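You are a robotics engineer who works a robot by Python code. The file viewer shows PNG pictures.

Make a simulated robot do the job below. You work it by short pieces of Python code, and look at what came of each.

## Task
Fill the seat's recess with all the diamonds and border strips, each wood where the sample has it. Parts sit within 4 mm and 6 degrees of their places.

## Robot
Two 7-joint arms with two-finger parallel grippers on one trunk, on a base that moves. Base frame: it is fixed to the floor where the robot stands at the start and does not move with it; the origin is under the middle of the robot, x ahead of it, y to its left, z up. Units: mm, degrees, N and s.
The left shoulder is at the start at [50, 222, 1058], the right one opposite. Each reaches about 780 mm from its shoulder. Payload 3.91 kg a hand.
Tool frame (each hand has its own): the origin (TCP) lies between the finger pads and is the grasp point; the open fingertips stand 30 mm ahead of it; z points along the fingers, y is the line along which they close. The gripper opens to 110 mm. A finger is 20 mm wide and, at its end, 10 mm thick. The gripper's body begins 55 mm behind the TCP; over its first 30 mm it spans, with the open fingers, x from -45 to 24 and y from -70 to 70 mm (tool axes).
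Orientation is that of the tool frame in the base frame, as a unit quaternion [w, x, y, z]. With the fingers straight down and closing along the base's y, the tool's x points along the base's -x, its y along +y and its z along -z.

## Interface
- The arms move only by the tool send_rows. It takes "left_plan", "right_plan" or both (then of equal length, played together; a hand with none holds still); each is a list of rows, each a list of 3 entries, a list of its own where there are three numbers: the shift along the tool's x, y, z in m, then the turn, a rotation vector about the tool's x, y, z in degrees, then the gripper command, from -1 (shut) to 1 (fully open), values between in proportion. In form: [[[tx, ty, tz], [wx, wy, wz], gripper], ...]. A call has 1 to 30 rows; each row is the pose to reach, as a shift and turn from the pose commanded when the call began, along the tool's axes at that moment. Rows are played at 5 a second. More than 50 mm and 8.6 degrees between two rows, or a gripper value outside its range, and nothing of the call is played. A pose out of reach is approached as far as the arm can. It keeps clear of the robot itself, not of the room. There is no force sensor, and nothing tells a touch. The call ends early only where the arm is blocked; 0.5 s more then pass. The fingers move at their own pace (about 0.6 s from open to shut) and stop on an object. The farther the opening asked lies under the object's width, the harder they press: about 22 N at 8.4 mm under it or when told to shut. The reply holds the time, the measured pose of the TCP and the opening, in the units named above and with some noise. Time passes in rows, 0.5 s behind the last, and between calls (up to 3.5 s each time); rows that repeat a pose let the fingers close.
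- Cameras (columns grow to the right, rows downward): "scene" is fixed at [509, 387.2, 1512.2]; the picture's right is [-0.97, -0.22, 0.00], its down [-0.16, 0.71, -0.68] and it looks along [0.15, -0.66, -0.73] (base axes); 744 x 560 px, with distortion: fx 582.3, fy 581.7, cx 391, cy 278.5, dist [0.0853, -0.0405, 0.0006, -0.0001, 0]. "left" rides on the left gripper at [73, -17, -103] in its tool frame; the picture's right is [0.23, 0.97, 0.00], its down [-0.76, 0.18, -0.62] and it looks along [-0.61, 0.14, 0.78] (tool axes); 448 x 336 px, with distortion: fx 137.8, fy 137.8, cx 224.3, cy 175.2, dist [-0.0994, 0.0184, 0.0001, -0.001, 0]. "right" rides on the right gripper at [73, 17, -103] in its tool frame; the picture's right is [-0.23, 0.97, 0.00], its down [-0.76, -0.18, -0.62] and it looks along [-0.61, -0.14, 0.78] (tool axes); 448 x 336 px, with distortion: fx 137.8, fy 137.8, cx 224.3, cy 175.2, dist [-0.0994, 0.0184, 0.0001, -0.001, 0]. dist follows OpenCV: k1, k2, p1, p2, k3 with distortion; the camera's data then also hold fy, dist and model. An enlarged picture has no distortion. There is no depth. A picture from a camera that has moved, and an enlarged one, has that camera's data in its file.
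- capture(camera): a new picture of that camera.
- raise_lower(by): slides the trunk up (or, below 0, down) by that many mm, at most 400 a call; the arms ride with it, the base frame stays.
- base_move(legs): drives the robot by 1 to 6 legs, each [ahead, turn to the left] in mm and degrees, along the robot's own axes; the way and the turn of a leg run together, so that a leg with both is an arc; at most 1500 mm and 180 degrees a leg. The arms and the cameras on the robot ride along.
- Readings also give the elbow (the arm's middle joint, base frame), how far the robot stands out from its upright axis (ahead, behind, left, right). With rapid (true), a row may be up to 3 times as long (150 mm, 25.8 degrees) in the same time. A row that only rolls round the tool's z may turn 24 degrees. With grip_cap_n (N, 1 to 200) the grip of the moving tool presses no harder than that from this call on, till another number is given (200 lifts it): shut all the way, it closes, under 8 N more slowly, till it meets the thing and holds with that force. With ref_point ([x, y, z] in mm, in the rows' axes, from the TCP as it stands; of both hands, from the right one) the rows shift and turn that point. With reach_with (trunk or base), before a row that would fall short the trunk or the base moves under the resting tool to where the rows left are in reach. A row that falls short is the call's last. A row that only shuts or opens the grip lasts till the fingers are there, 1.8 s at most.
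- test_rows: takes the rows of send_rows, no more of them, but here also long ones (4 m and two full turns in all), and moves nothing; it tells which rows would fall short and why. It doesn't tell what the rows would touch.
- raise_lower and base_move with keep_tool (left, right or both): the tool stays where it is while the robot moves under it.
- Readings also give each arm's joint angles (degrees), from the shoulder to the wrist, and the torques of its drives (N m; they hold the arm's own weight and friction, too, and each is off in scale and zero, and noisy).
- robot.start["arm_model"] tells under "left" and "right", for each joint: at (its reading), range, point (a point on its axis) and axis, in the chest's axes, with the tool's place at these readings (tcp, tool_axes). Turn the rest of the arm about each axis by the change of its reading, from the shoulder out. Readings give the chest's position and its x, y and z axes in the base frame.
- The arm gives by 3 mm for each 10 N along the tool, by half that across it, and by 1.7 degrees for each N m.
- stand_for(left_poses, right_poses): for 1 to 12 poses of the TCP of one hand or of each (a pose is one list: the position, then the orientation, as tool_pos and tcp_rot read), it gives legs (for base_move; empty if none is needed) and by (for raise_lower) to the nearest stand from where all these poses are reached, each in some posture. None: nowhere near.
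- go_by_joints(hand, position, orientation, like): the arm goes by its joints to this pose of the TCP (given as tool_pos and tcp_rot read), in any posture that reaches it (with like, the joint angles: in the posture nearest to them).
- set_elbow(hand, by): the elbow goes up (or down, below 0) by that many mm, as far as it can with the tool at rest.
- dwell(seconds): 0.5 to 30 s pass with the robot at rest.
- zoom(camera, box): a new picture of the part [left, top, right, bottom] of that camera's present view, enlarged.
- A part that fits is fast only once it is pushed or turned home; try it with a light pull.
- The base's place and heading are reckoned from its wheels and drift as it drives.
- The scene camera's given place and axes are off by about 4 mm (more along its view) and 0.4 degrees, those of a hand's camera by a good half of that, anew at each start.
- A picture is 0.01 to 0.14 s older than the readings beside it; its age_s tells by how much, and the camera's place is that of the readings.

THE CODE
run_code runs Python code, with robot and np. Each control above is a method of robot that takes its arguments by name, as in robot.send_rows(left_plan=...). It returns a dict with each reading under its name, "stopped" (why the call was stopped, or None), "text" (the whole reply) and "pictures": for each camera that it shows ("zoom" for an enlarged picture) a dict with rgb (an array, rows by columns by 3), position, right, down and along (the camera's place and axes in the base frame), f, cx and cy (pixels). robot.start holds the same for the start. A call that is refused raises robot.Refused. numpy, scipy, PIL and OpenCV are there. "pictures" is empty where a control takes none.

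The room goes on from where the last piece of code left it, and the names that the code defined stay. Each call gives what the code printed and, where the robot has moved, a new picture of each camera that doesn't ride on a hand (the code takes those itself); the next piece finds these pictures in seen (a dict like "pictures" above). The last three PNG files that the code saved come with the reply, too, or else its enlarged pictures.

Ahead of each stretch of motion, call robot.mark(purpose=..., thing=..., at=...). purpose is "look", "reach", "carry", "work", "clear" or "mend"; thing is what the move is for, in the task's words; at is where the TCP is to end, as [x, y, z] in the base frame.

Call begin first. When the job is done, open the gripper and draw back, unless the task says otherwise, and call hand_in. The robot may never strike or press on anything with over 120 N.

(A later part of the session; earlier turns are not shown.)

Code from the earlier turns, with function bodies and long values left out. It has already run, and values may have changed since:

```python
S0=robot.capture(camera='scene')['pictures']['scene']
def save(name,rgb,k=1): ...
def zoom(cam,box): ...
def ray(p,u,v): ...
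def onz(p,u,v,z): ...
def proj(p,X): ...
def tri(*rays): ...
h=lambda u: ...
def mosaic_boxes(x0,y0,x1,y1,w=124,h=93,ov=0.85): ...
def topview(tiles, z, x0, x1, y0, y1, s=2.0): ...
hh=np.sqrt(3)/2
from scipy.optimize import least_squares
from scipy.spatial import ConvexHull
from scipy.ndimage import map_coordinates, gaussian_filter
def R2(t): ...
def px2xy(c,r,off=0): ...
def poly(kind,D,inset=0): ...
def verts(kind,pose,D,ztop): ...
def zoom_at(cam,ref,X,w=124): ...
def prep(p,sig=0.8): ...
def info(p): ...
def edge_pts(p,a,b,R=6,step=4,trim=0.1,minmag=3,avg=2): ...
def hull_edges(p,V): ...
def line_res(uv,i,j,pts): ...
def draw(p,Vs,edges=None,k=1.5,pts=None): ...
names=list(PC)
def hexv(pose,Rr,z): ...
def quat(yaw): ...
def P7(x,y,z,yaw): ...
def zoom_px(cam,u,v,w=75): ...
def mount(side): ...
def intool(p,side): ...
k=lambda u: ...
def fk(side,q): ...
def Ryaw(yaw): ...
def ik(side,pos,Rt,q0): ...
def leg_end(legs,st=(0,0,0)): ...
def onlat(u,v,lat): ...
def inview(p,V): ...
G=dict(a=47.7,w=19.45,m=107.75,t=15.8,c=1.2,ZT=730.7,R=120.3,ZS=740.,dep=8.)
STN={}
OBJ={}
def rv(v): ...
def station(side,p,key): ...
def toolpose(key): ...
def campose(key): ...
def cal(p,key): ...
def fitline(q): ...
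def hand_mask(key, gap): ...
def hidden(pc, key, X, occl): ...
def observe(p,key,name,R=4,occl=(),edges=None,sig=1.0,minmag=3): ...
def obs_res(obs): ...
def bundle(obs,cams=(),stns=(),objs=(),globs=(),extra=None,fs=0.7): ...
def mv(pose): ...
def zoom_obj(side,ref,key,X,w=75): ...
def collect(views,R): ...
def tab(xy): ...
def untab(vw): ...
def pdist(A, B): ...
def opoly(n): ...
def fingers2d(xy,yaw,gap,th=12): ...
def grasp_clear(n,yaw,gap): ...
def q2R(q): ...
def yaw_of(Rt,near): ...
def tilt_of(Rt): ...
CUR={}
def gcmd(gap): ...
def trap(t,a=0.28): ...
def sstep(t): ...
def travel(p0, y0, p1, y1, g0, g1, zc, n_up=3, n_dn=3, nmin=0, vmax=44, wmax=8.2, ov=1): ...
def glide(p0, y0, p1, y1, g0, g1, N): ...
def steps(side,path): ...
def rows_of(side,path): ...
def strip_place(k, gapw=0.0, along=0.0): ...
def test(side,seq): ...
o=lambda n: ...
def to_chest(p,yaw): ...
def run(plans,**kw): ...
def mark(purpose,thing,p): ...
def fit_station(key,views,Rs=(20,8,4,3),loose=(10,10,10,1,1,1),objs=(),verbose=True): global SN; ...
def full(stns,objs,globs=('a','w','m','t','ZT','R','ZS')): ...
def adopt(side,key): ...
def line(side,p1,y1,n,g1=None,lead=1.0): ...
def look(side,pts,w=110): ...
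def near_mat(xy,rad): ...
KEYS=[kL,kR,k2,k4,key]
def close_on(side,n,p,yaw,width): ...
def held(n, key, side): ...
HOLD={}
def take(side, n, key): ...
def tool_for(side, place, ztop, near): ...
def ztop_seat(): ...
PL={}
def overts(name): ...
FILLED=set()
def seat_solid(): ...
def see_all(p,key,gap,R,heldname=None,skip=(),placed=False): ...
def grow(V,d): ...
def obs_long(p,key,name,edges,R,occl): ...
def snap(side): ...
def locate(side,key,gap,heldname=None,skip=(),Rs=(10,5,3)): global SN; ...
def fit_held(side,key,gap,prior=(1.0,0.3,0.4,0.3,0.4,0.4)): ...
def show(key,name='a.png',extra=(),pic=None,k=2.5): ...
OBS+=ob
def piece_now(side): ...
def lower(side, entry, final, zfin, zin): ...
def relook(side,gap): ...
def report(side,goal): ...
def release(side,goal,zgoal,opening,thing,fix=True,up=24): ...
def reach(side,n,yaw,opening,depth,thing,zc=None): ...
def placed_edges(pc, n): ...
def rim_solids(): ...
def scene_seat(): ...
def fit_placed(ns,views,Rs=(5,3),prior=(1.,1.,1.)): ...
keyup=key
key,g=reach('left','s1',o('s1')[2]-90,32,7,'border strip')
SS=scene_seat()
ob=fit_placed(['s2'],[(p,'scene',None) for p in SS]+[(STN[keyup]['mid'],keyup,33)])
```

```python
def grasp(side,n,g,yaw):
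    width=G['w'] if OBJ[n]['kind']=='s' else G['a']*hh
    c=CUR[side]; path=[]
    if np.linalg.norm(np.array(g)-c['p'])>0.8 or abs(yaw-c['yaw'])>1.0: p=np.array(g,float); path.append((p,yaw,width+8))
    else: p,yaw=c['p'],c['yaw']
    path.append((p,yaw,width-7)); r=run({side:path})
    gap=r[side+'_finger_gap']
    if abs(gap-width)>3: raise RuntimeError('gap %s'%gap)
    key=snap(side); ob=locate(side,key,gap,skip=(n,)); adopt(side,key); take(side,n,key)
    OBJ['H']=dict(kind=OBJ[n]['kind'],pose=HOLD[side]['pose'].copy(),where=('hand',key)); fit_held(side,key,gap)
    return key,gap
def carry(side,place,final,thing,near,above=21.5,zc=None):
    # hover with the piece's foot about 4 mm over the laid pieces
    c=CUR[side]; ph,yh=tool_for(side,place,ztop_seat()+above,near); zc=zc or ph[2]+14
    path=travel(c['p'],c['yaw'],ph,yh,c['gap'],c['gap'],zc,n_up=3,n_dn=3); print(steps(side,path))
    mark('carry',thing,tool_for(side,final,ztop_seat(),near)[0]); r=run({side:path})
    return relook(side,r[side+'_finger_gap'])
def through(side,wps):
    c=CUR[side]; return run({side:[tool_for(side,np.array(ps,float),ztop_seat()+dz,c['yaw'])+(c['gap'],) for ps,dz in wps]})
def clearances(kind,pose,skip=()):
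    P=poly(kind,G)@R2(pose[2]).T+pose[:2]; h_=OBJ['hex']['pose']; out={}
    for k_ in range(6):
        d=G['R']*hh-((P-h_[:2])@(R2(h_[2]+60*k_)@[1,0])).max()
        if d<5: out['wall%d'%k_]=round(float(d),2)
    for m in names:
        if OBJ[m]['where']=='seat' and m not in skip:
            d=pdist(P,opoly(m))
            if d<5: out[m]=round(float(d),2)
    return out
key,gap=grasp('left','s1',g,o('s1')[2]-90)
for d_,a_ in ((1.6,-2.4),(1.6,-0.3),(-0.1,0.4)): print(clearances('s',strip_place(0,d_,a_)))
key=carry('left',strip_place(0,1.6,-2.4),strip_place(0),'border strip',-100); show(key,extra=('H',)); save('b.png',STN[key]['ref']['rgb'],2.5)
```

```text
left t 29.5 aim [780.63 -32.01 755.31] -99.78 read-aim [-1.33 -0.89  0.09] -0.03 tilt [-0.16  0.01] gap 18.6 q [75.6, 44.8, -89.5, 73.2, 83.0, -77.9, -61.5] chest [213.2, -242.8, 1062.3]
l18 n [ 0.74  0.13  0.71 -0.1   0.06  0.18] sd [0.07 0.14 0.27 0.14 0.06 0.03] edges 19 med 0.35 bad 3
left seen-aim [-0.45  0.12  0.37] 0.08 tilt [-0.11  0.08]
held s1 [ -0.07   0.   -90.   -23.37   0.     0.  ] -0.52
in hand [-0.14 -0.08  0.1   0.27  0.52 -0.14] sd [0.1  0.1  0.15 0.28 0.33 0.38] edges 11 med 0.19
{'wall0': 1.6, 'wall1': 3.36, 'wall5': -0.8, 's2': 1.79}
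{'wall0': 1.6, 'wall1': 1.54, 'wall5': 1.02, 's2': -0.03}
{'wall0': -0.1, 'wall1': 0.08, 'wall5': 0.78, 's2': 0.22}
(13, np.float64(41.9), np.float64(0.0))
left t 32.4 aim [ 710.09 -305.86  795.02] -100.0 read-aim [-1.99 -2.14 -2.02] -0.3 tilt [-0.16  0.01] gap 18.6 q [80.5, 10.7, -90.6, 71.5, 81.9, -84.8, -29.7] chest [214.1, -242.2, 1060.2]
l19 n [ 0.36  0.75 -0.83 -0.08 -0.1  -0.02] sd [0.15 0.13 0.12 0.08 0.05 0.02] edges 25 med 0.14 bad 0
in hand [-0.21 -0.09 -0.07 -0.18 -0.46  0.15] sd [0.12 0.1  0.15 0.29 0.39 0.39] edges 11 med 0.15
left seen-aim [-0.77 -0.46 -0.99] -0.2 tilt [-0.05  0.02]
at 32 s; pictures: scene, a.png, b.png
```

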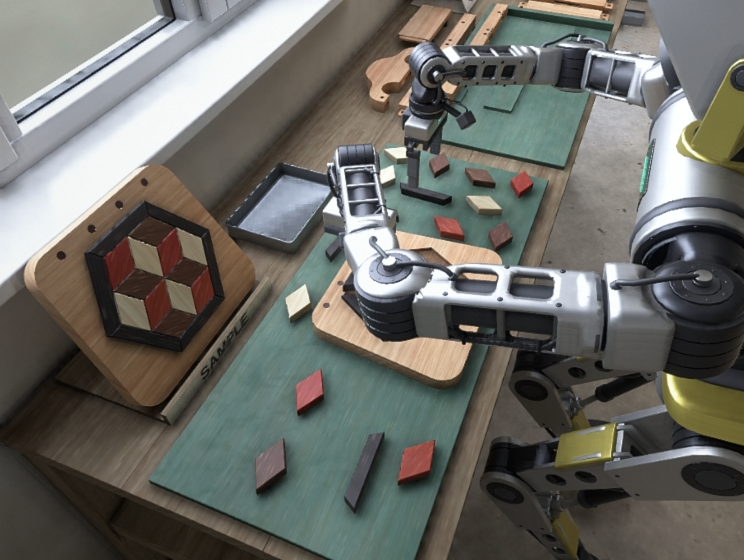

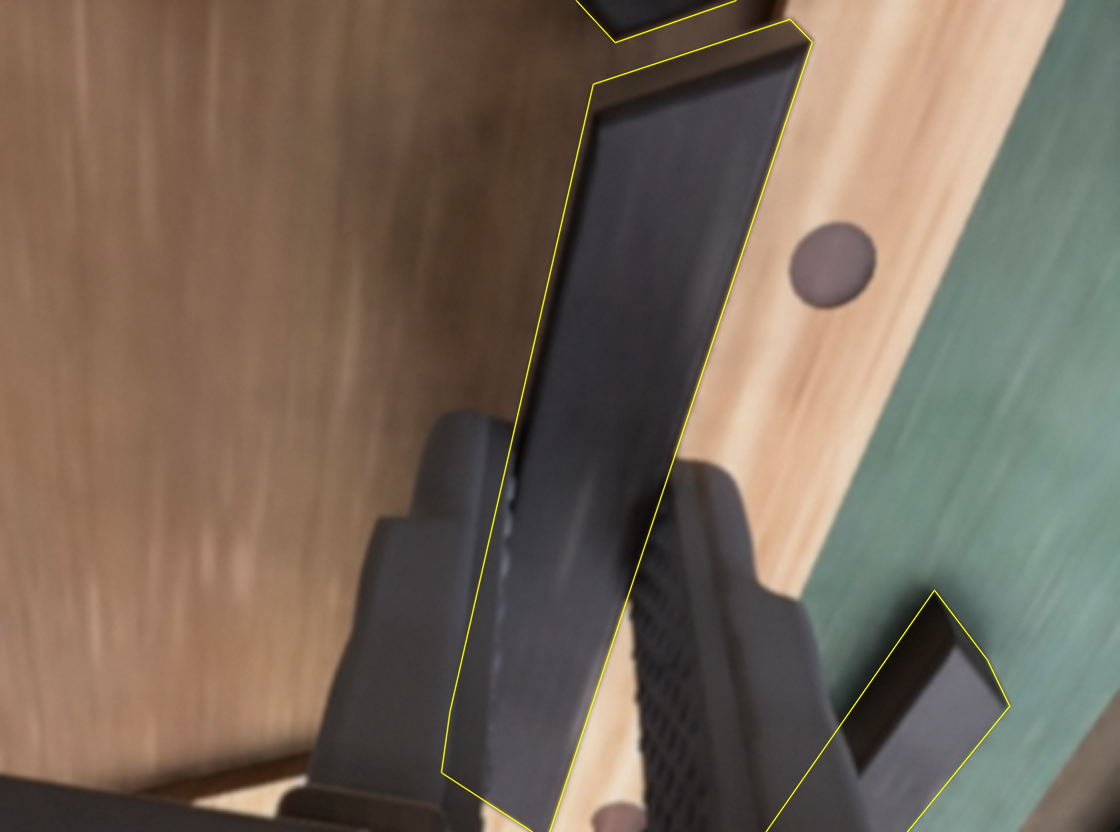

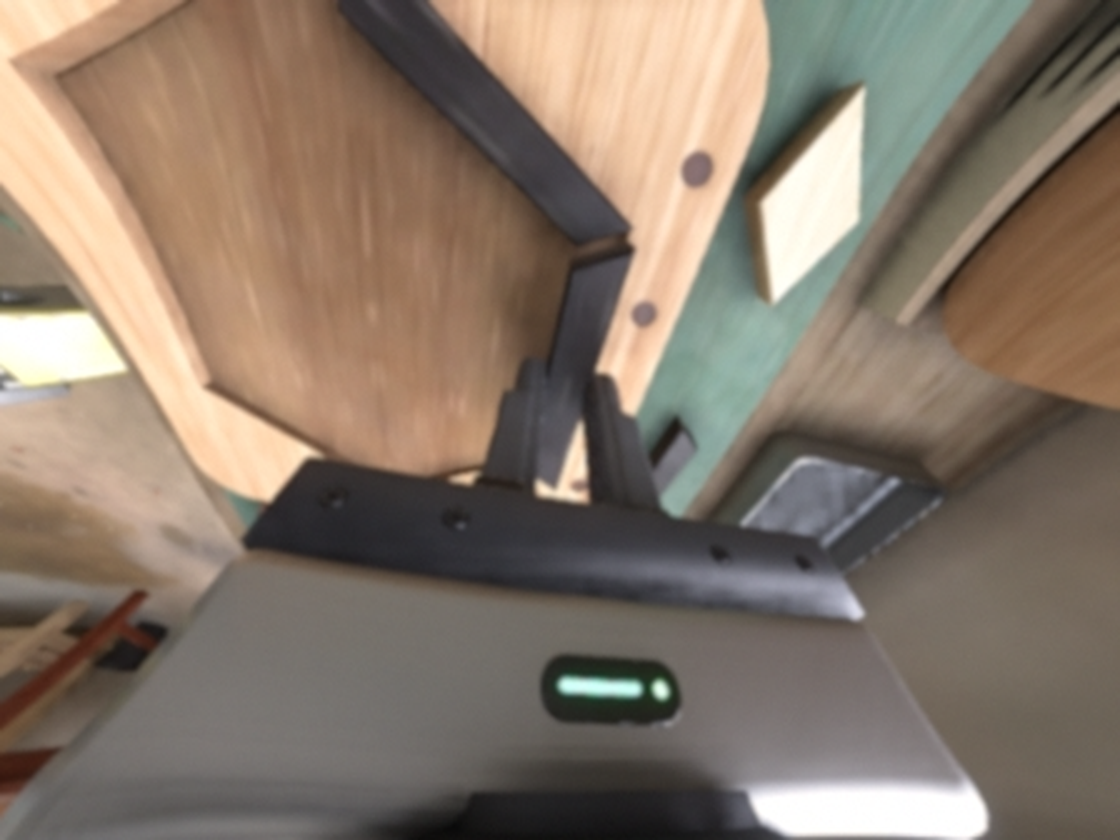

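```python
sp=strip_place
r=through('left',[(sp(0,1.6,-2.3),18),(sp(0,1.6,-2.0),12.5),(sp(0,1.6,-0.5),10.5),(sp(0,1.6,-0.25),7),(sp(0,1.4,-0.2),2),(sp(0,0.4,0.15),0.4),(sp(0,-0.3,0.4),0.1)])
key=relook('left',19); report('left',sp(0,0,0.4)); print(clearances('s',piece_now('left')[0])); show(key,extra=('H',))
```

```text
left t 34.0 aim [ 712.45 -303.43  773.62] -100.0 read-aim [-3.25 -1.27  1.18] -0.39 tilt [-0.16  0.01] gap 18.6 q [78.5, 10.7, -91.3, 70.2, 80.5, -82.9, -30.8] chest [214.0, -242.2, 1060.2]
l20 n [ 0.94  0.7   0.06  0.14 -0.12  0.03] sd [0.12 0.2  0.14 0.12 0.04 0.08] edges 22 med 0.29 bad 0
in hand [-0.    0.03  0.01  0.15  0.36 -0.1 ] sd [1.   0.1  0.14 0.28 0.32 0.38] edges 6 med 0.13
left seen-aim [-1.17  0.38  0.4 ] -0.27 tilt [-0.01  0.08]
piece-goal (own axes) [-0.92  0.2 ] turn -0.27 above floor 0.5
{'wall0': 0.65, 'wall1': 0.32, 'wall5': 1.56, 's2': -0.4}
at 34 s; pictures: scene, a.png
```

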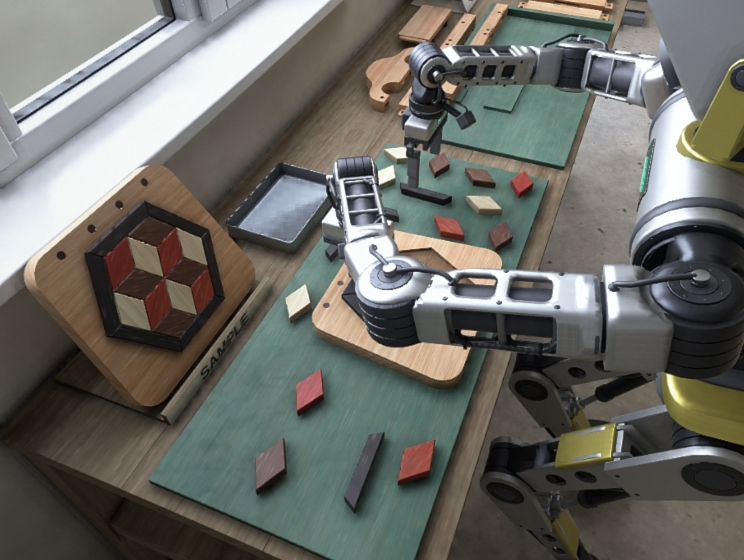

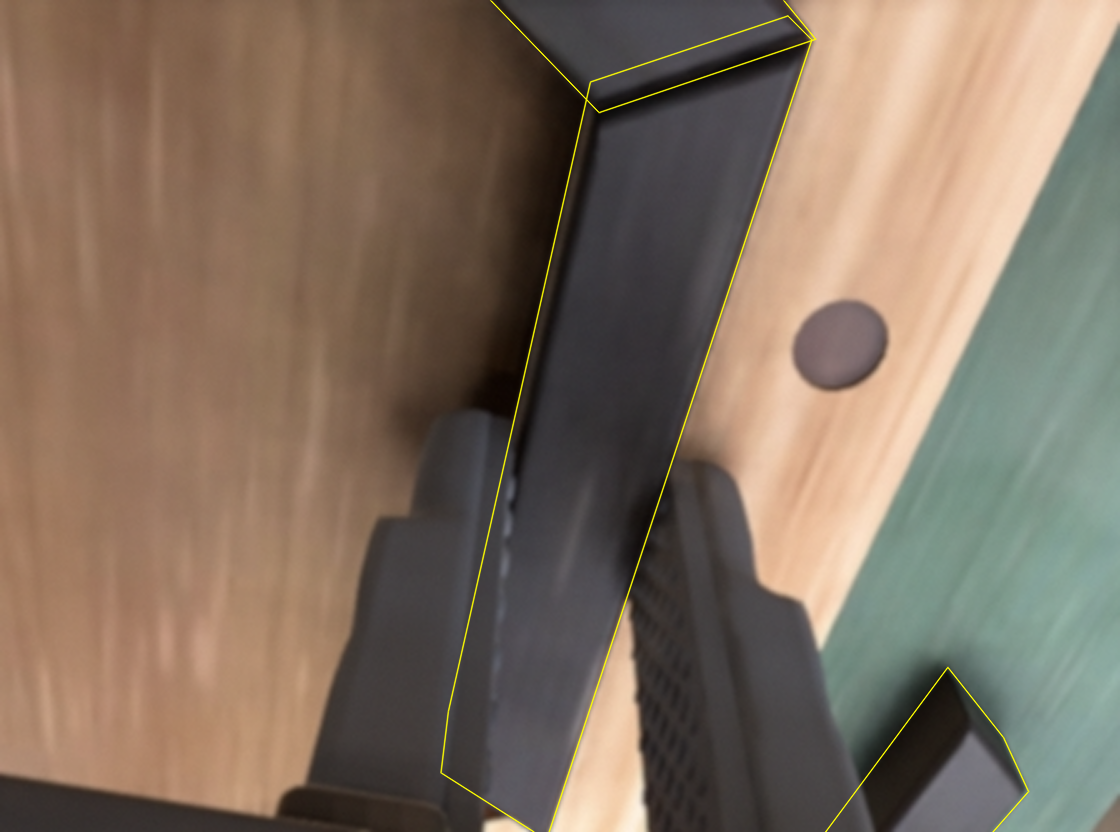

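```python
def release(side,goal,zgoal,opening,thing,fix=True,up=24,rest=None):
    c=CUR[side]; n=HOLD[side]['n']; path=[]; p,y=c['p'],c['yaw']
    if fix:
        p,y=tool_for(side,goal,zgoal,c['yaw'])
        path+=[(c['p']+(p-c['p'])*0.8,c['yaw']+(y-c['yaw'])*0.8,c['gap']),(p,y,c['gap'])]; pose=np.array(goal if rest is None else rest,float)
    else: pose=piece_now(side)[0]
    path.append((p,y,opening))
    for f_ in (0.25,0.75,1.0): path.append((p+[0,0,up*f_],y,opening))
    mark('clear',thing,p+[0,0,up])
    r=run({side:path})
    OBJ[n+'_mat']=dict(kind=OBJ[n]['kind'],pose=OBJ[n]['pose'].copy(),where='mat')
    for ob_ in OBS:
        if ob_['obj']==n: ob_['obj']=n+'_mat'
    OBJ[n].update(pose=pose.copy(),where='seat'); del HOLD[side]
    return r
def after(side,gap):
    key=snap(side); ob=locate(side,key,gap); adopt(side,key); return key
def seat_report():
    for n in names:
        if OBJ[n]['where']=='seat': print('  ',n,tab(o(n)),clearances(OBJ[n]['kind'],o(n),skip=(n,)))
def draw_seat(name='b.png',k=1.4):
    z=zoom('scene',[325,225,495,355]); pc=cal(z,'scene')
    Vs=[overts(n) for n in names if OBJ[n]['where']=='seat']
    save(name,draw(pc,Vs,edges=[(4,5),(5,6),(6,7),(7,4)],k=k))
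r=release('left',sp(0,-0.4,0.4),ztop_seat()+0.1,33,'border strip',rest=sp(0,0.2,0.4)); FILLED.add(0)
keyup=after('left',33)
key,g=reach('left','s3',o('s3')[2]-270,33,7,'border strip'); show(key)
SS=scene_seat()
ob=fit_placed(['s2','s1'],[(p,'scene',None) for p in SS]+[(STN[keyup]['mid'],keyup,33)]); seat_report(); draw_seat()
```

```text
left t 35.7 aim [ 712.55 -303.45  797.62] -100.0 read-aim [-0.95 -1.15  0.18] 0.02 tilt [0. 0.] gap 32.7 q [80.4, 11.2, -89.8, 71.4, 81.7, -85.4, -30.1] chest [213.9, -242.2, 1060.2]
l21 n [ 0.21  1.07 -0.02 -0.06 -0.01 -0.07] sd [0.17 0.14 0.13 0.09 0.05 0.02] edges 22 med 0.26 bad 0
left seen-aim [-0.29  0.34  0.42] 0.1 tilt [ 0.04 -0.26]
(14, np.float64(42.6), np.float64(0.3)) clear (20.7, 'redB')
left t 38.9 aim [622.27  36.43 755.31] -97.24 read-aim [-1.87 -0.33 -2.41] 0.18 tilt [ 0.4  -0.11] gap 32.7 q [71.4, 76.2, -93.2, 115.1, 76.2, -72.5, -46.6] chest [214.2, -242.9, 1063.4]
l22 n [-0.2   1.14  0.56 -0.14 -0.15 -0.25] sd [0.1  0.12 0.11 0.18 0.07 0.04] edges 20 med 0.53 bad 4
left seen-aim [-0.54  0.86 -1.21] -0.05 tilt [ 0.42 -0.15]
s2 moved (own axes) [0.05 0.32] 0.16 sd [0.05 0.07 0.09] edges 12
s1 moved (own axes) [-0.01  0.04] -0.02 sd [0.05 0.15 0.09] edges 12
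   s1 [93.22  0.44] {'wall0': 0.19, 'wall1': 0.2, 'wall5': 0.97, 's2': 0.38}
   s2 [46.68 80.64] {'wall0': 0.36, 'wall1': -0.18, 'wall2': 0.86, 's1': 0.38}
at 39 s; pictures: scene, a.png, b.png
```

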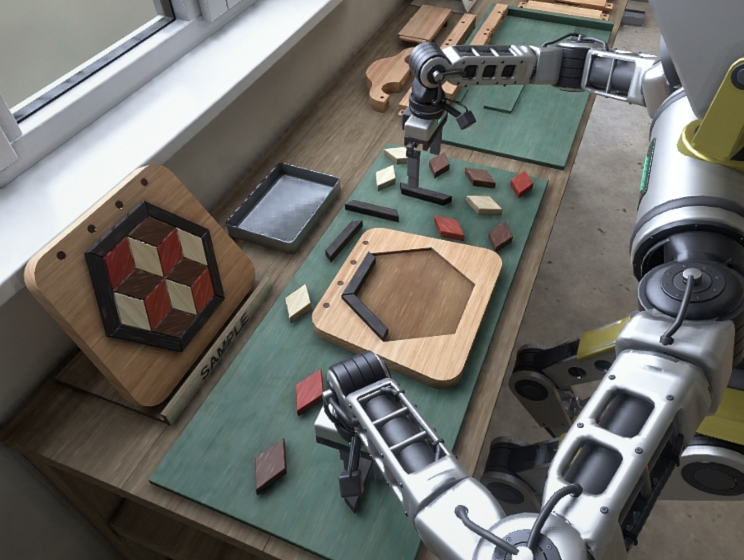

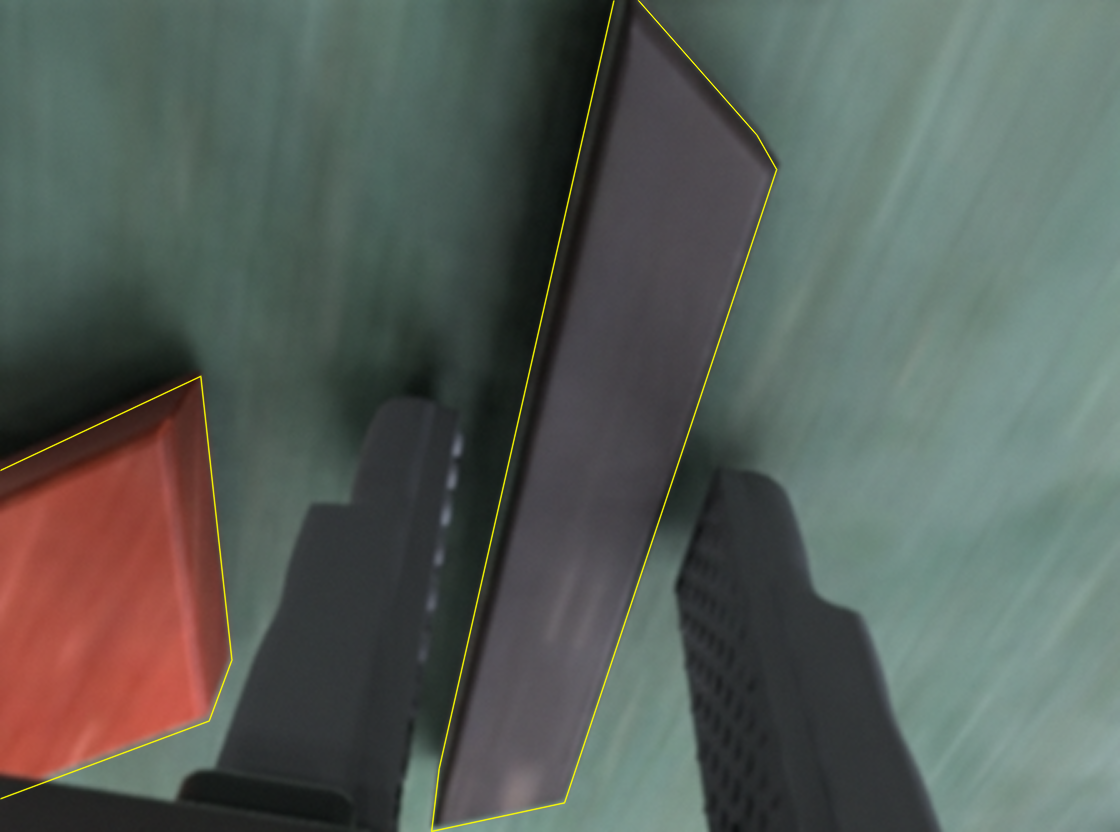

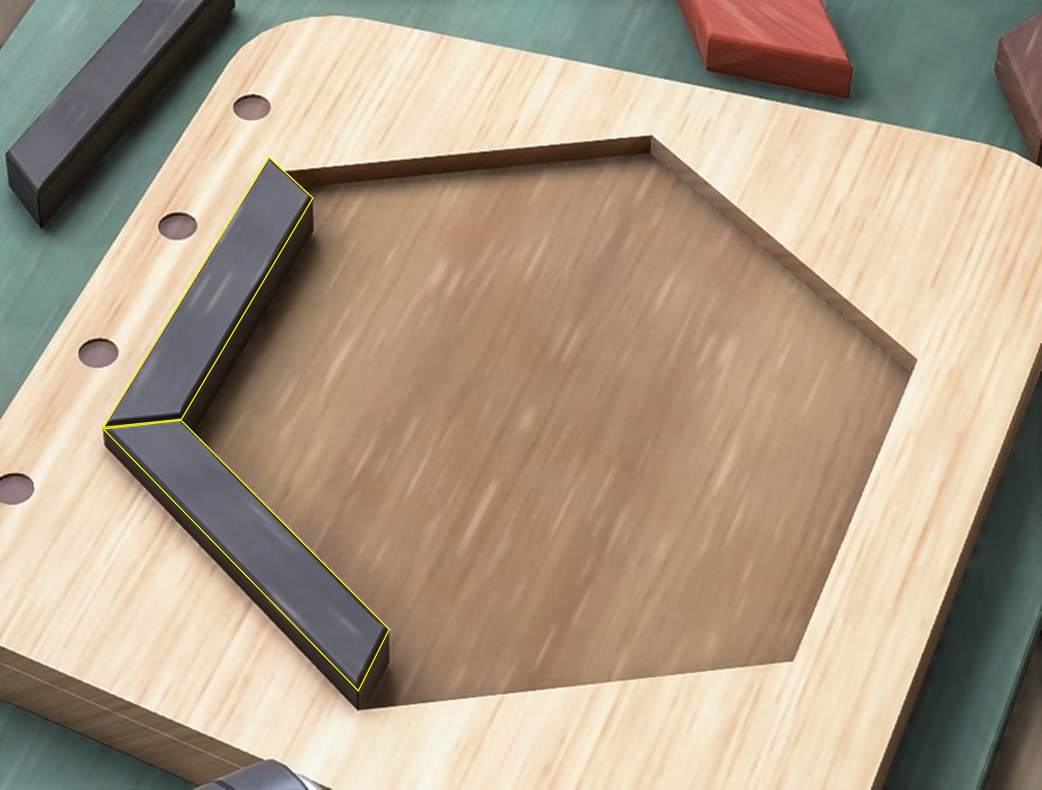

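```python
key,gap=grasp('left','s3',g,o('s3')[2]-270)
for d_,a_ in ((1.6,2.6),(1.6,0.4),(-0.1,-0.4)): print(clearances('s',sp(2,d_,a_)))
key=carry('left',sp(2,1.6,2.6),sp(2),'border strip',-160); show(key,extra=('H',)); save('b.png',STN[key]['ref']['rgb'],2.5)
```

```text
left t 39.8 aim [622.27  36.43 755.31] -97.24 read-aim [ 0.33 -1.83 -0.21] 0.11 tilt [-0.23  0.26] gap 18.8 q [71.7, 75.5, -93.0, 114.6, 76.8, -73.5, -46.6] chest [214.2, -242.9, 1063.4]
l23 n [-0.76  0.24  0.14 -0.16  0.02 -0.03] sd [0.21 0.14 0.11 0.15 0.11 0.07] edges 14 med 0.27 bad 1
left seen-aim [ 0.94 -1.5   0.53] 0.22 tilt [-0.26  0.13]
held s3 [  1.34   0.    90.   -23.54   0.     0.  ] 1.0
in hand [-2.14 -0.48 -0.54 -0.13 -0.62  0.21] sd [0.11 0.1  0.14 0.29 0.37 0.39] edges 11 med 0.29
{'wall1': 3.53, 'wall2': 1.6, 'wall3': -0.97, 's2': 2.11}
{'wall1': 1.63, 'wall2': 1.6, 'wall3': 0.93, 's2': 0.2}
{'wall1': 0.08, 'wall2': -0.1, 'wall3': 0.78, 's2': 0.35}
(15, np.float64(29.2), np.float64(7.6))
left t 43.0 aim [ 584.96 -202.67  795.18] -160.0 read-aim [-1.16  0.17 -1.48] -0.08 tilt [-0.05 -0.36] gap 18.8 q [79.9, 35.9, -94.8, 116.9, 77.8, -84.0, -68.8] chest [214.3, -243.0, 1063.7]
l24 n [ 1.42  0.73 -0.09 -0.1   0.05  0.03] sd [0.11 0.06 0.09 0.03 0.06 0.01] edges 31 med 0.36 bad 3
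in hand [-1.19 -0.3  -0.75 -0.21 -0.67  0.17] sd [0.11 0.1  0.15 0.29 0.37 0.39] edges 11 med 0.19
left seen-aim [ 1.31 -0.02  0.18] -0.06 tilt [-0.06 -0.31]
at 43 s; pictures: scene, a.png, b.png
```

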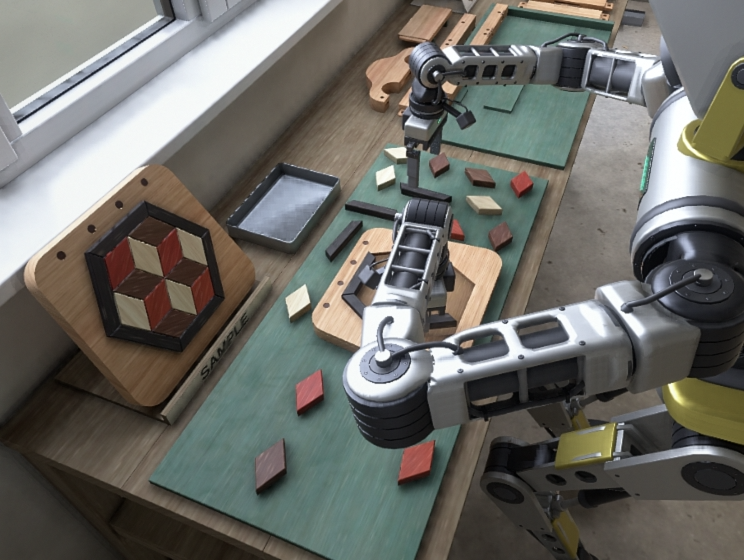

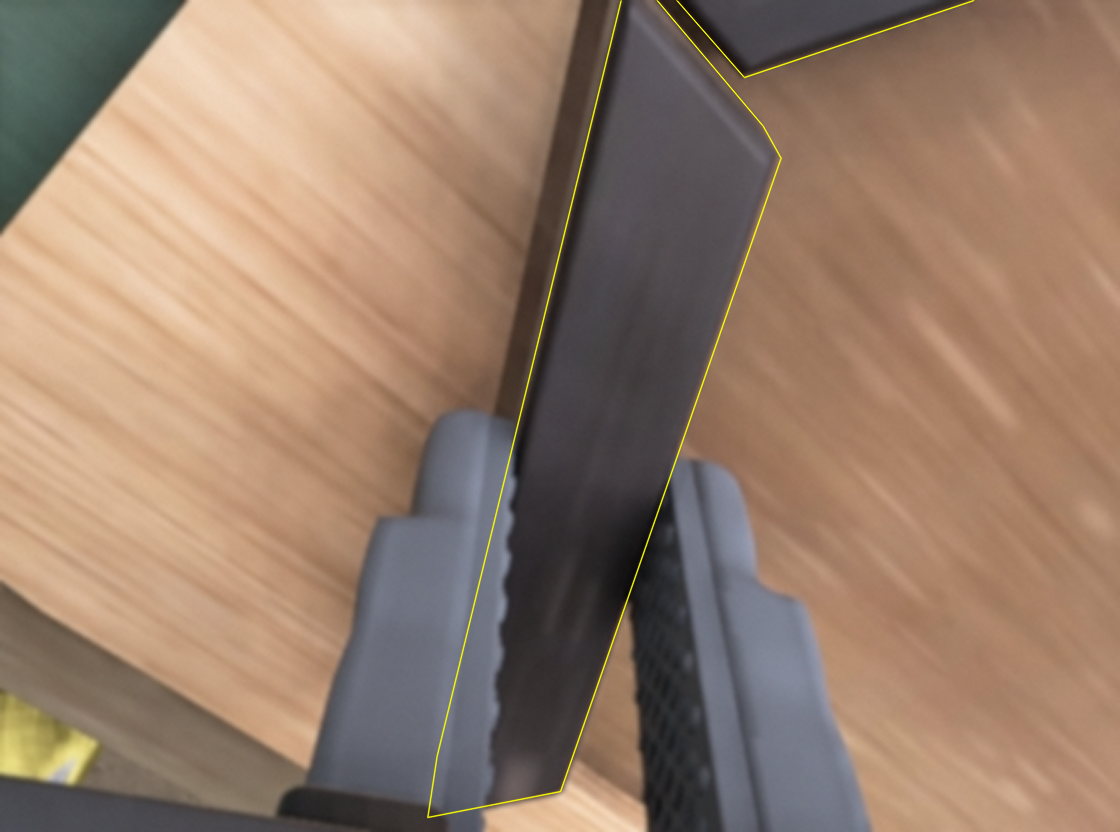

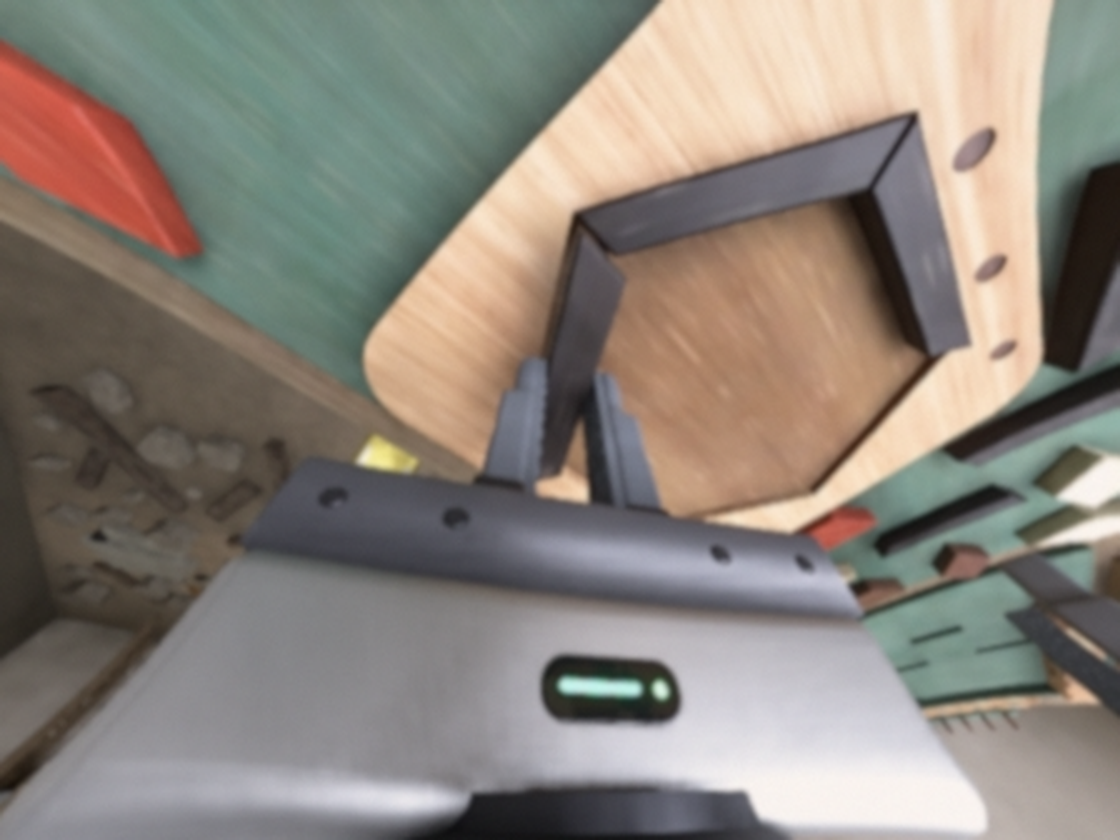

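```python
Vh=overts('H'); pc=cal(STN[key]['ref'],key)
za=zoom_obj('left',STN[key]['ref'],key,(Vh[4]+Vh[7])/2,w=75); zb=zoom_obj('left',STN[key]['ref'],key,(Vh[5]+Vh[6])/2,w=75)
ALLE=[(0,1),(1,2),(2,3),(3,0),(4,5),(5,6),(6,7),(7,4),(8,9),(9,10),(10,11),(11,8)]
def pair(z,V,k=1.7,edges=ALLE):
    return np.hstack([draw(cal(z,key),[],k=k),draw(cal(z,key),[V],edges=edges,k=k)])
save('a.png',pair(za,Vh));save('b.png',pair(zb,Vh))
print(OBJ['H']['pose'],HOLD['left']['pose'])
```

```text
[  0.15  -0.3   89.25 -23.74  -0.67   0.17] [  1.34   0.    90.   -23.54   0.     0.  ]
at 43 s; pictures: a.png, b.png
```

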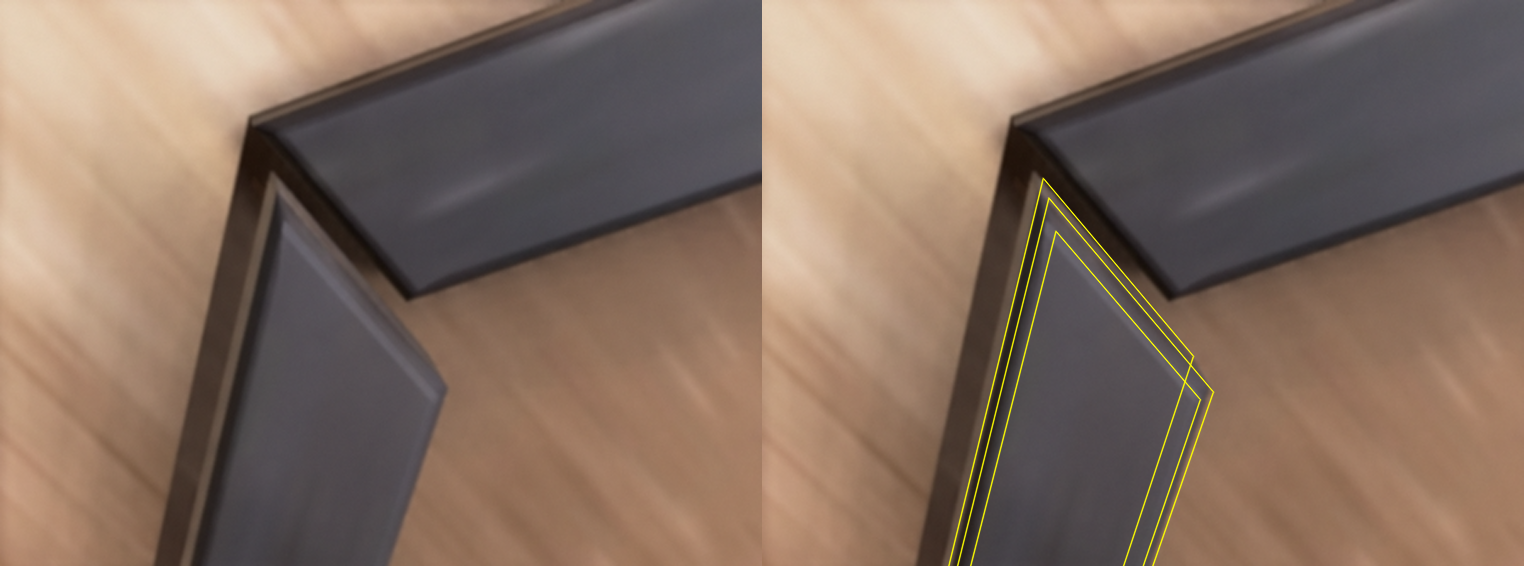

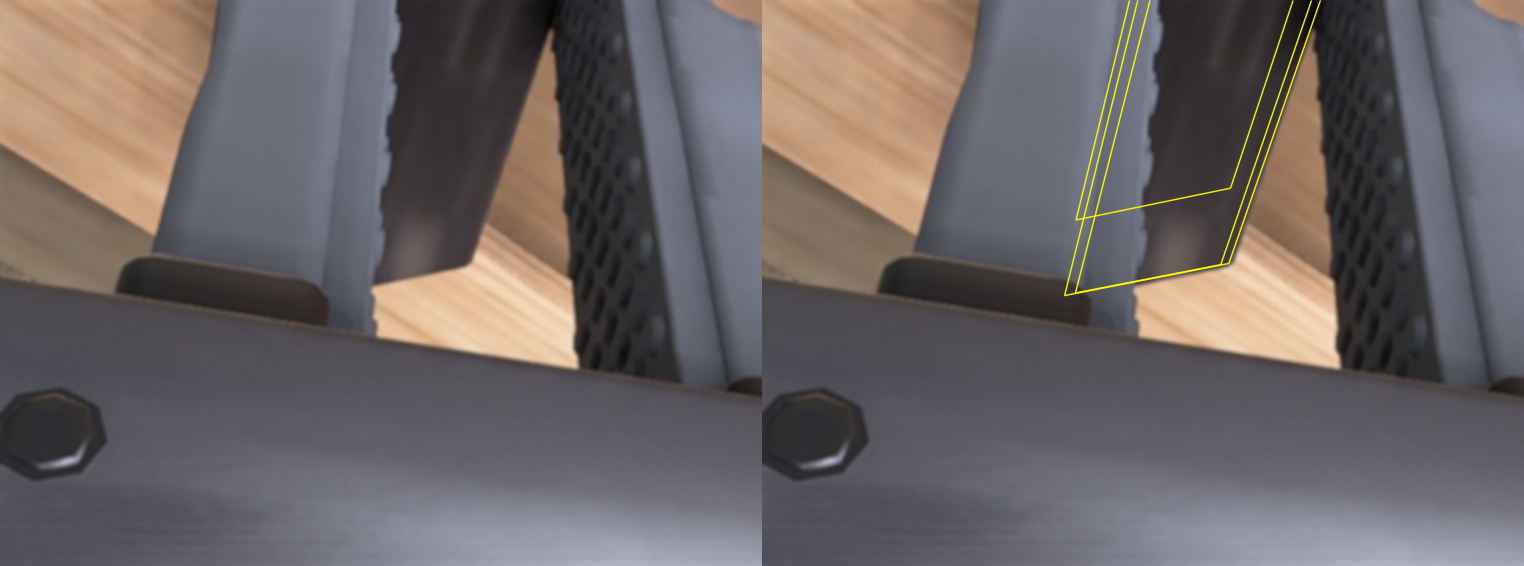

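```python
def chroma(p):
    if '_c' not in p:
        g=gaussian_filter(np.asarray(p['rgb'],float),(0.8,0.8,0)); s_=g.mean(2,keepdims=True)
        q={k_:v for k_,v in p.items() if k_[0]!='_'}; q['_g']=(g-s_)/(s_+25)*400; p['_c']=q
    return p['_c']
SH=[(4,5),(5,6),(6,7),(7,4)]
def fit_held(side,key,gap,prior=(1.5,0.2,0.2,0.4,0.3,0.3),update=False):
    H=OBJ['H']; p0=HOLD[side]['pose'].copy(); pics=[STN[key]['mid']]+STN[key]['tiles']+STN[key].get('more',[])
    for R in (6,3):
        if H['kind']=='s': ob=sum([observe(chroma(t),key,'H',R=R,occl=hand_mask(key,gap),edges=SH,minmag=4) for t in pics],[])
        else: ob=sum([observe(t,key,'H',R=R,occl=hand_mask(key,gap)) for t in pics],[])
        s,sd=bundle(ob,objs=('H',),extra=lambda:(H['pose']-p0)/np.array(prior))
    print('in hand',H['pose']-p0,'sd',sd,'edges',len(ob),'med',np.median(np.abs(obs_res(ob))).round(2))
    return ob
STN[key]['more']=[za,zb]
OBJ['H']['pose']=HOLD['left']['pose'].copy()
ob=fit_held('left',key,19); print([(x['i'],x['j']) for x in ob],obs_res(ob).round(1).tolist(),OBJ['H']['pose'])
Vh=overts('H'); save('a.png',pair(za,Vh));save('b.png',pair(zb,Vh))
```

```text
in hand [-0.04 -0.24 -0.31 -0.37  0.07  0.11] sd [0.08 0.08 0.09 0.32 0.3  0.28] edges 15 med 0.56
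[(4, 5), (6, 7), (7, 4), (7, 4), (7, 4), (4, 5), (6, 7), (7, 4), (4, 5), (6, 7), (7, 4), (4, 5), (6, 7), (7, 4), (6, 7)] [[-0.8, -1.4], [-0.6, -0.5], [-1.8, 0.2], [-0.2, 0.5], [0.3, 0.5], [-0.8, -1.3], [-0.7, -0.6], [-1.2, 0.5], [-0.9, -1.4], [-0.8, -0.6], [-1.5, 0.4], [0.5, -0.3], [0.1, -0.1], [-1.7, -0.1], [0.7, 0.0]] [  1.3   -0.24  89.69 -23.91   0.07   0.11]
at 43 s; pictures: a.png, b.png
```

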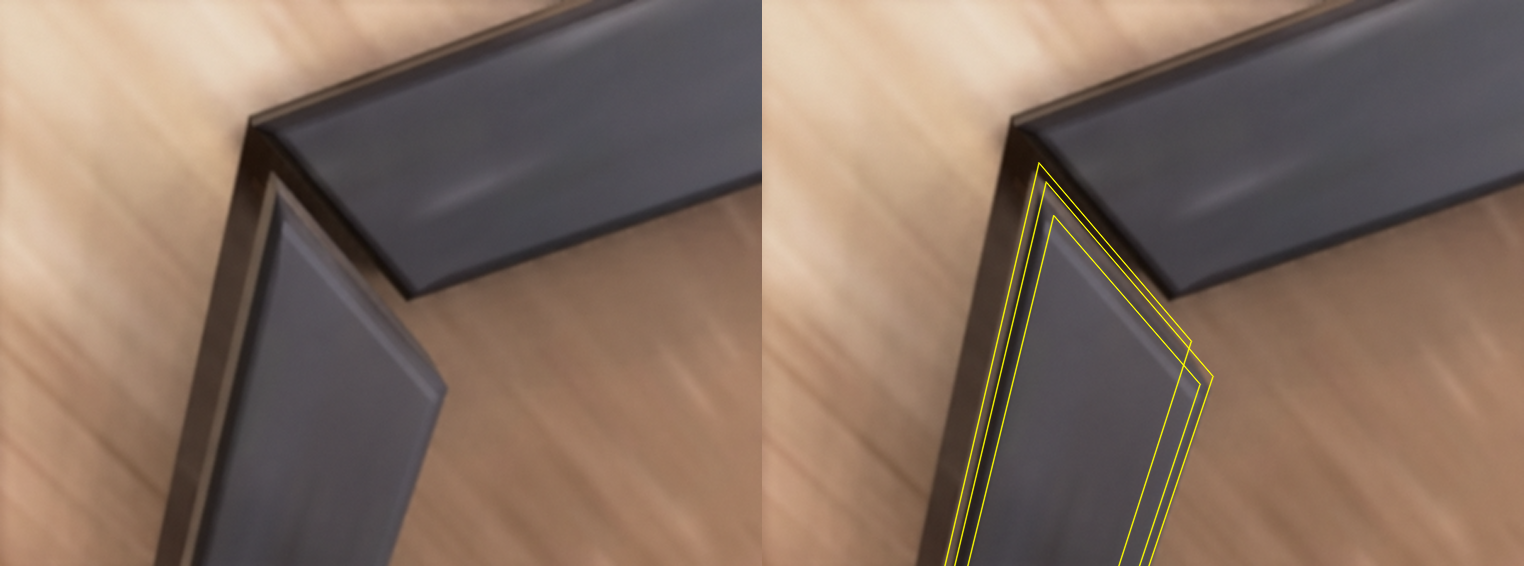

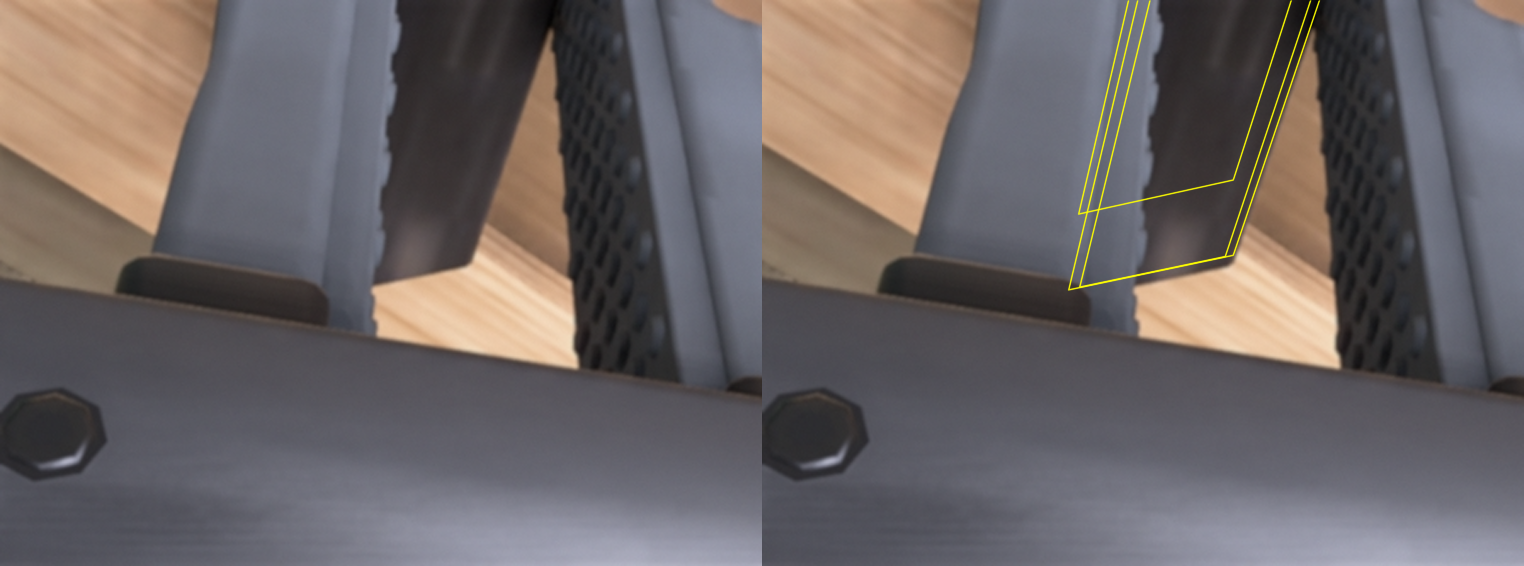

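```python
kk=lambda u:(u+0.5)/1.7-0.5
Vh=overts('H'); print(proj(cal(za,key),Vh)*1.7, proj(cal(zb,key),Vh)[4:8]*1.7)
def nearest(z,idx,u,v): uv=proj(cal(z,key),Vh); return min(idx,key=lambda i:np.hypot(uv[i,0]-kk(u),uv[i,1]-kk(v)))
pts=[(za,nearest(za,range(4,8),447,388),447,388),(za,nearest(za,range(8,12),273,172),273,172),(zb,nearest(zb,range(4,8),472,263),472,263),(za,nearest(za,range(4,8),279,196),279,196)]
p0=HOLD['left']['pose'].copy()
def f(x):
    OBJ['H']['pose']=x; V=overts('H')
    return np.r_[np.concatenate([(proj(cal(z,key),V[i])[0]-[kk(u),kk(v)])/1.2 for z,i,u,v in pts]),(x-p0)/[1.5,.2,.2,.4,.3,.3]]
s=least_squares(f,p0); print(s.x,s.fun)
```

```text
[[ 290.92  214.57]
 [  68.47 1122.16]
 [ 200.26 1094.48]
 [ 437.28  383.31]
 [ 283.39  181.12]
 [  58.5  1124.63]
 [ 207.5  1093.34]
 [ 450.21  375.51]
 [ 276.14  162.01]
 [  67.55 1055.97]
 [ 207.58 1025.13]
 [ 428.52  340.38]] [[ 554.15 -752.63]
 [ 305.87  289.02]
 [ 470.37  254.47]
 [ 738.33 -538.02]]
[  0.39  -0.25  89.92 -23.3   -0.04  -0.11] [-0.12 -0.32 -0.35  0.83 -0.62 -0.31 -0.18 -0.65 -0.63 -1.24 -0.39  0.59 -0.15 -0.36]
at 43 s; pictures: none, as the robot has not moved
```

```python
HOLD['left']['pose']=np.array([0.39,-0.2,89.95,-23.35,0,0])
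def fit_held(side,key,gap,prior=(1.5,0.2,0.15,0.25,0.2,0.2)):
    H=OBJ['H']; p0=HOLD[side]['pose'].copy(); pics=[STN[key]['mid']]+STN[key]['tiles']
    for R in (6,3):
        ob=[]
        for t in pics:
            pc=cal(t,key); V=overts('H')
            if not inview(pc,V): continue
            e=hull_edges(pc,V)
            if H['kind']=='s': e=[(i,j) for i,j in e if i<8 and j<8]
            ob+=observe(t,key,'H',R=R,occl=hand_mask(key,gap),edges=e)
        s,sd=bundle(ob,objs=('H',),extra=lambda:(H['pose']-p0)/np.array(prior),fs=2 if R>3 else .7)
    print('in hand',H['pose']-p0,'sd',sd,'edges',len(ob),'med',np.median(np.abs(obs_res(ob))).round(2))
    return ob
OBJ['H']['pose']=HOLD['left']['pose'].copy(); fit_held('left',key,19)
r=through('left',[(sp(2,1.6,2.5),18),(sp(2,1.6,2.2),12.5),(sp(2,1.6,0.5),10.5),(sp(2,1.6,0.2),7),(sp(2,1.3,0.1),2),(sp(2,0.2,-0.2),0.4),(sp(2,-0.6,-0.4),0.1)])
key=relook('left',19); report('left',sp(2,0,-0.4)); print(clearances('s',piece_now('left')[0])); show(key,extra=('H',))
```

```text
in hand [ 0.01  0.04 -0.13 -0.01  0.   -0.05] sd [1.5  0.09 0.11 0.24 0.2  0.2 ] edges 3 med 0.2
left t 44.7 aim [ 587.85 -199.07  773.6 ] -159.95 read-aim [-2.55 -0.83  0.5 ] 0.1 tilt [0. 0.] gap 18.8 q [77.7, 35.9, -96.3, 115.5, 75.1, -82.3, -69.5] chest [214.2, -243.1, 1063.7]
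l25 n [ 1.63 -0.91  0.97  0.17 -0.1  -0.05] sd [0.18 0.08 0.11 0.05 0.15 0.02] edges 16 med 0.34 bad 1
in hand [ 0.    0.01 -0.12 -0.    0.   -0.05] sd [1.5  0.09 0.11 0.24 0.2  0.2 ] edges 3 med 0.18
left seen-aim [-0.15 -1.03  1.2 ] -0.02 tilt [0.09 0.13]
piece-goal (own axes) [-0.28  0.44] turn -0.02 above floor 1.3
{'wall1': 0.67, 'wall2': 0.26, 'wall3': 0.57, 's2': 0.53}
at 45 s; pictures: scene, a.png
```

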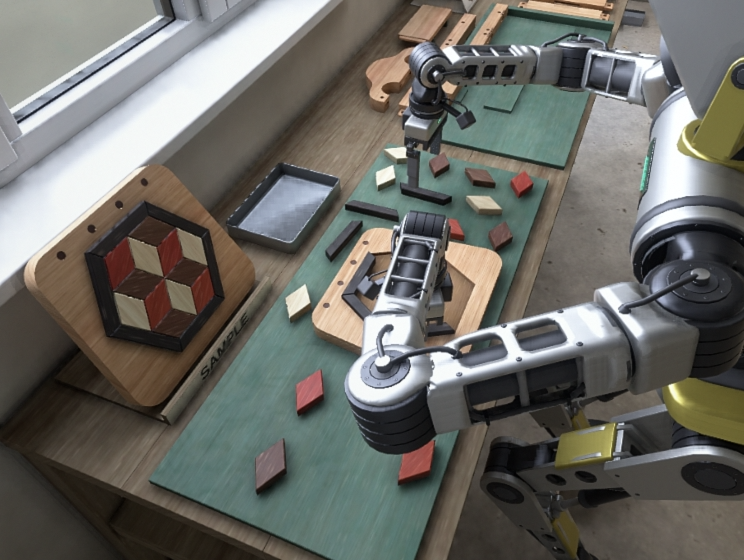

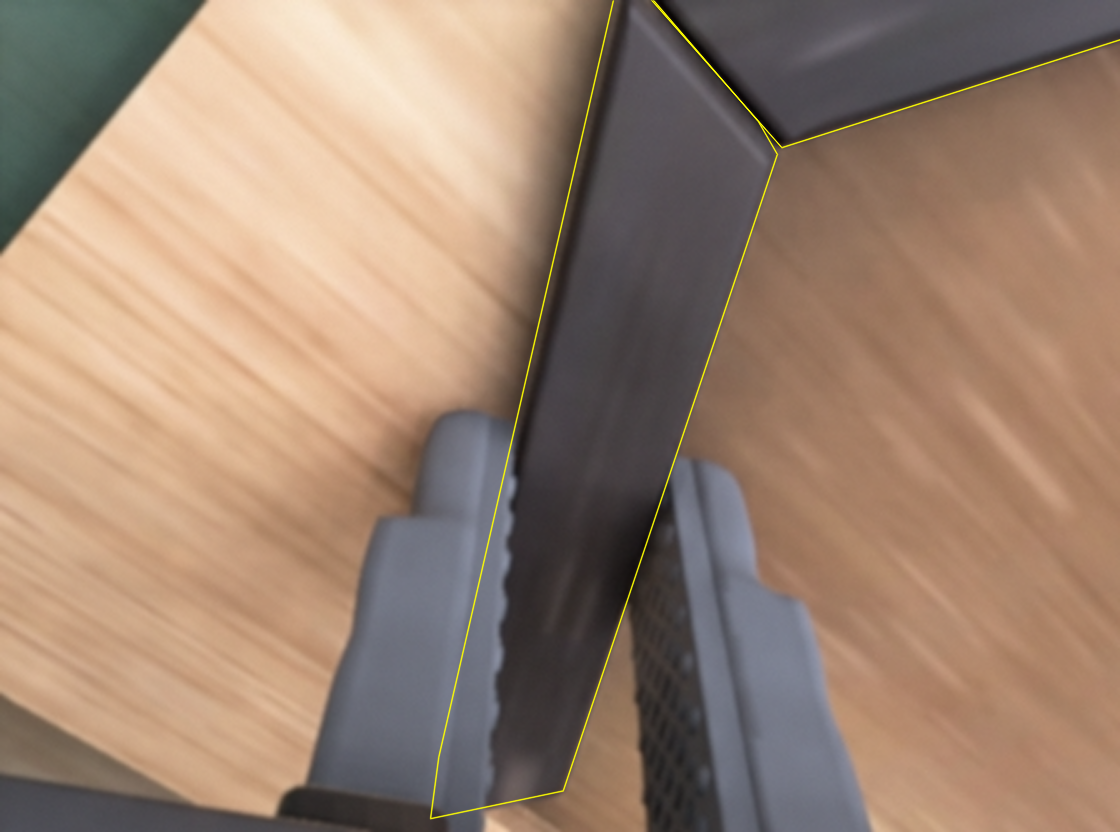

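```python
def hidden(pc,key,X,occl):
    h=np.zeros(len(X),bool); o_=pc['position']
    for V in occl:
        eq=ConvexHull(V).equations; a=eq[:,:3]@o_+eq[:,3]; b=(X-o_)@eq[:,:3].T
        with np.errstate(divide='ignore',invalid='ignore'): t=-a/b
        tin=np.where(b<0,t,-np.inf).max(1); tout=np.where(b>0,t,np.inf).min(1)
        h|=(tin<tout-1e-4)&(tin<1-1e-4)&(tout>0)
    if key!='scene':
        pt,Rt=toolpose(key); d=(X-o_)@Rt; h|=(-d[:,0]/np.maximum(d[:,2],1e-6))>1.04
    return h
r=release('left',sp(2,-0.1,-0.4),ztop_seat()+0.1,33,'border strip',rest=sp(2,0.2,-0.3)); FILLED.add(2)
keyup=after('left',33)
keyL,gL=reach('left','redB',o('redB')[2]-30,55,6,'red diamond'); show(keyL)
SS=scene_seat()
ob=fit_placed(['s2','s1','s3'],[(p,'scene',None) for p in SS]+[(STN[keyup]['mid'],keyup,33)]); seat_report(); draw_seat()
```

```text
left t 46.5 aim [ 588.02 -199.54  797.6 ] -159.95 read-aim [-2.12  1.04 -1.5 ] -0.01 tilt [-0.04  0.23] gap 33.7 q [79.9, 36.4, -94.4, 116.9, 78.1, -84.8, -69.2] chest [214.2, -242.9, 1063.6]
l26 n [ 0.33 -0.91  1.12 -0.06  0.09 -0.06] sd [0.14 0.08 0.09 0.03 0.06 0.02] edges 27 med 0.33 bad 1
left seen-aim [-0.32  1.05 -0.4 ] 0.01 tilt [-0.11  0.27]
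(10, np.float64(40.5), np.float64(1.9)) clear (92.6, 'seat')
left t 49.0 aim [551.66  11.25 756.31] -149.84 read-aim [-3.36  0.85 -1.71] 0.11 tilt [ 0.39 -0.13] gap 54.8 q [70.9, 81.3, -98.0, 131.2, 69.1, -71.8, -87.0] chest [214.2, -243.0, 1063.6]
l27 n [ 0.88 -0.16  0.18  0.07 -0.17 -0.16] sd [0.16 0.19 0.27 0.09 0.1  0.06] edges 13 med 0.63 bad 2
left seen-aim [-1.09  1.2  -0.81] -0.0 tilt [0.41 0.03]
s2 moved (own axes) [0.08 0.04] -0.06 sd [0.08 0.07 0.09] edges 8
s1 moved (own axes) [0.01 0.08] -0.05 sd [0.05 0.17 0.11] edges 8
s3 moved (own axes) [-0.17 -0.13] -0.07 sd [0.1  0.07 0.13] edges 10
   s1 [93.23  0.51] {'wall0': 0.13, 'wall1': 0.11, 'wall5': 1.05, 's2': 0.38}
   s2 [46.69 80.72] {'wall0': 0.37, 'wall1': -0.2, 'wall2': 0.77, 's1': 0.38, 's3': 0.09}
   s3 [-46.16  80.81] {'wall1': 0.32, 'wall2': 0.29, 'wall3': 1.01, 's2': 0.09}
at 49 s; pictures: scene, a.png, b.png
```

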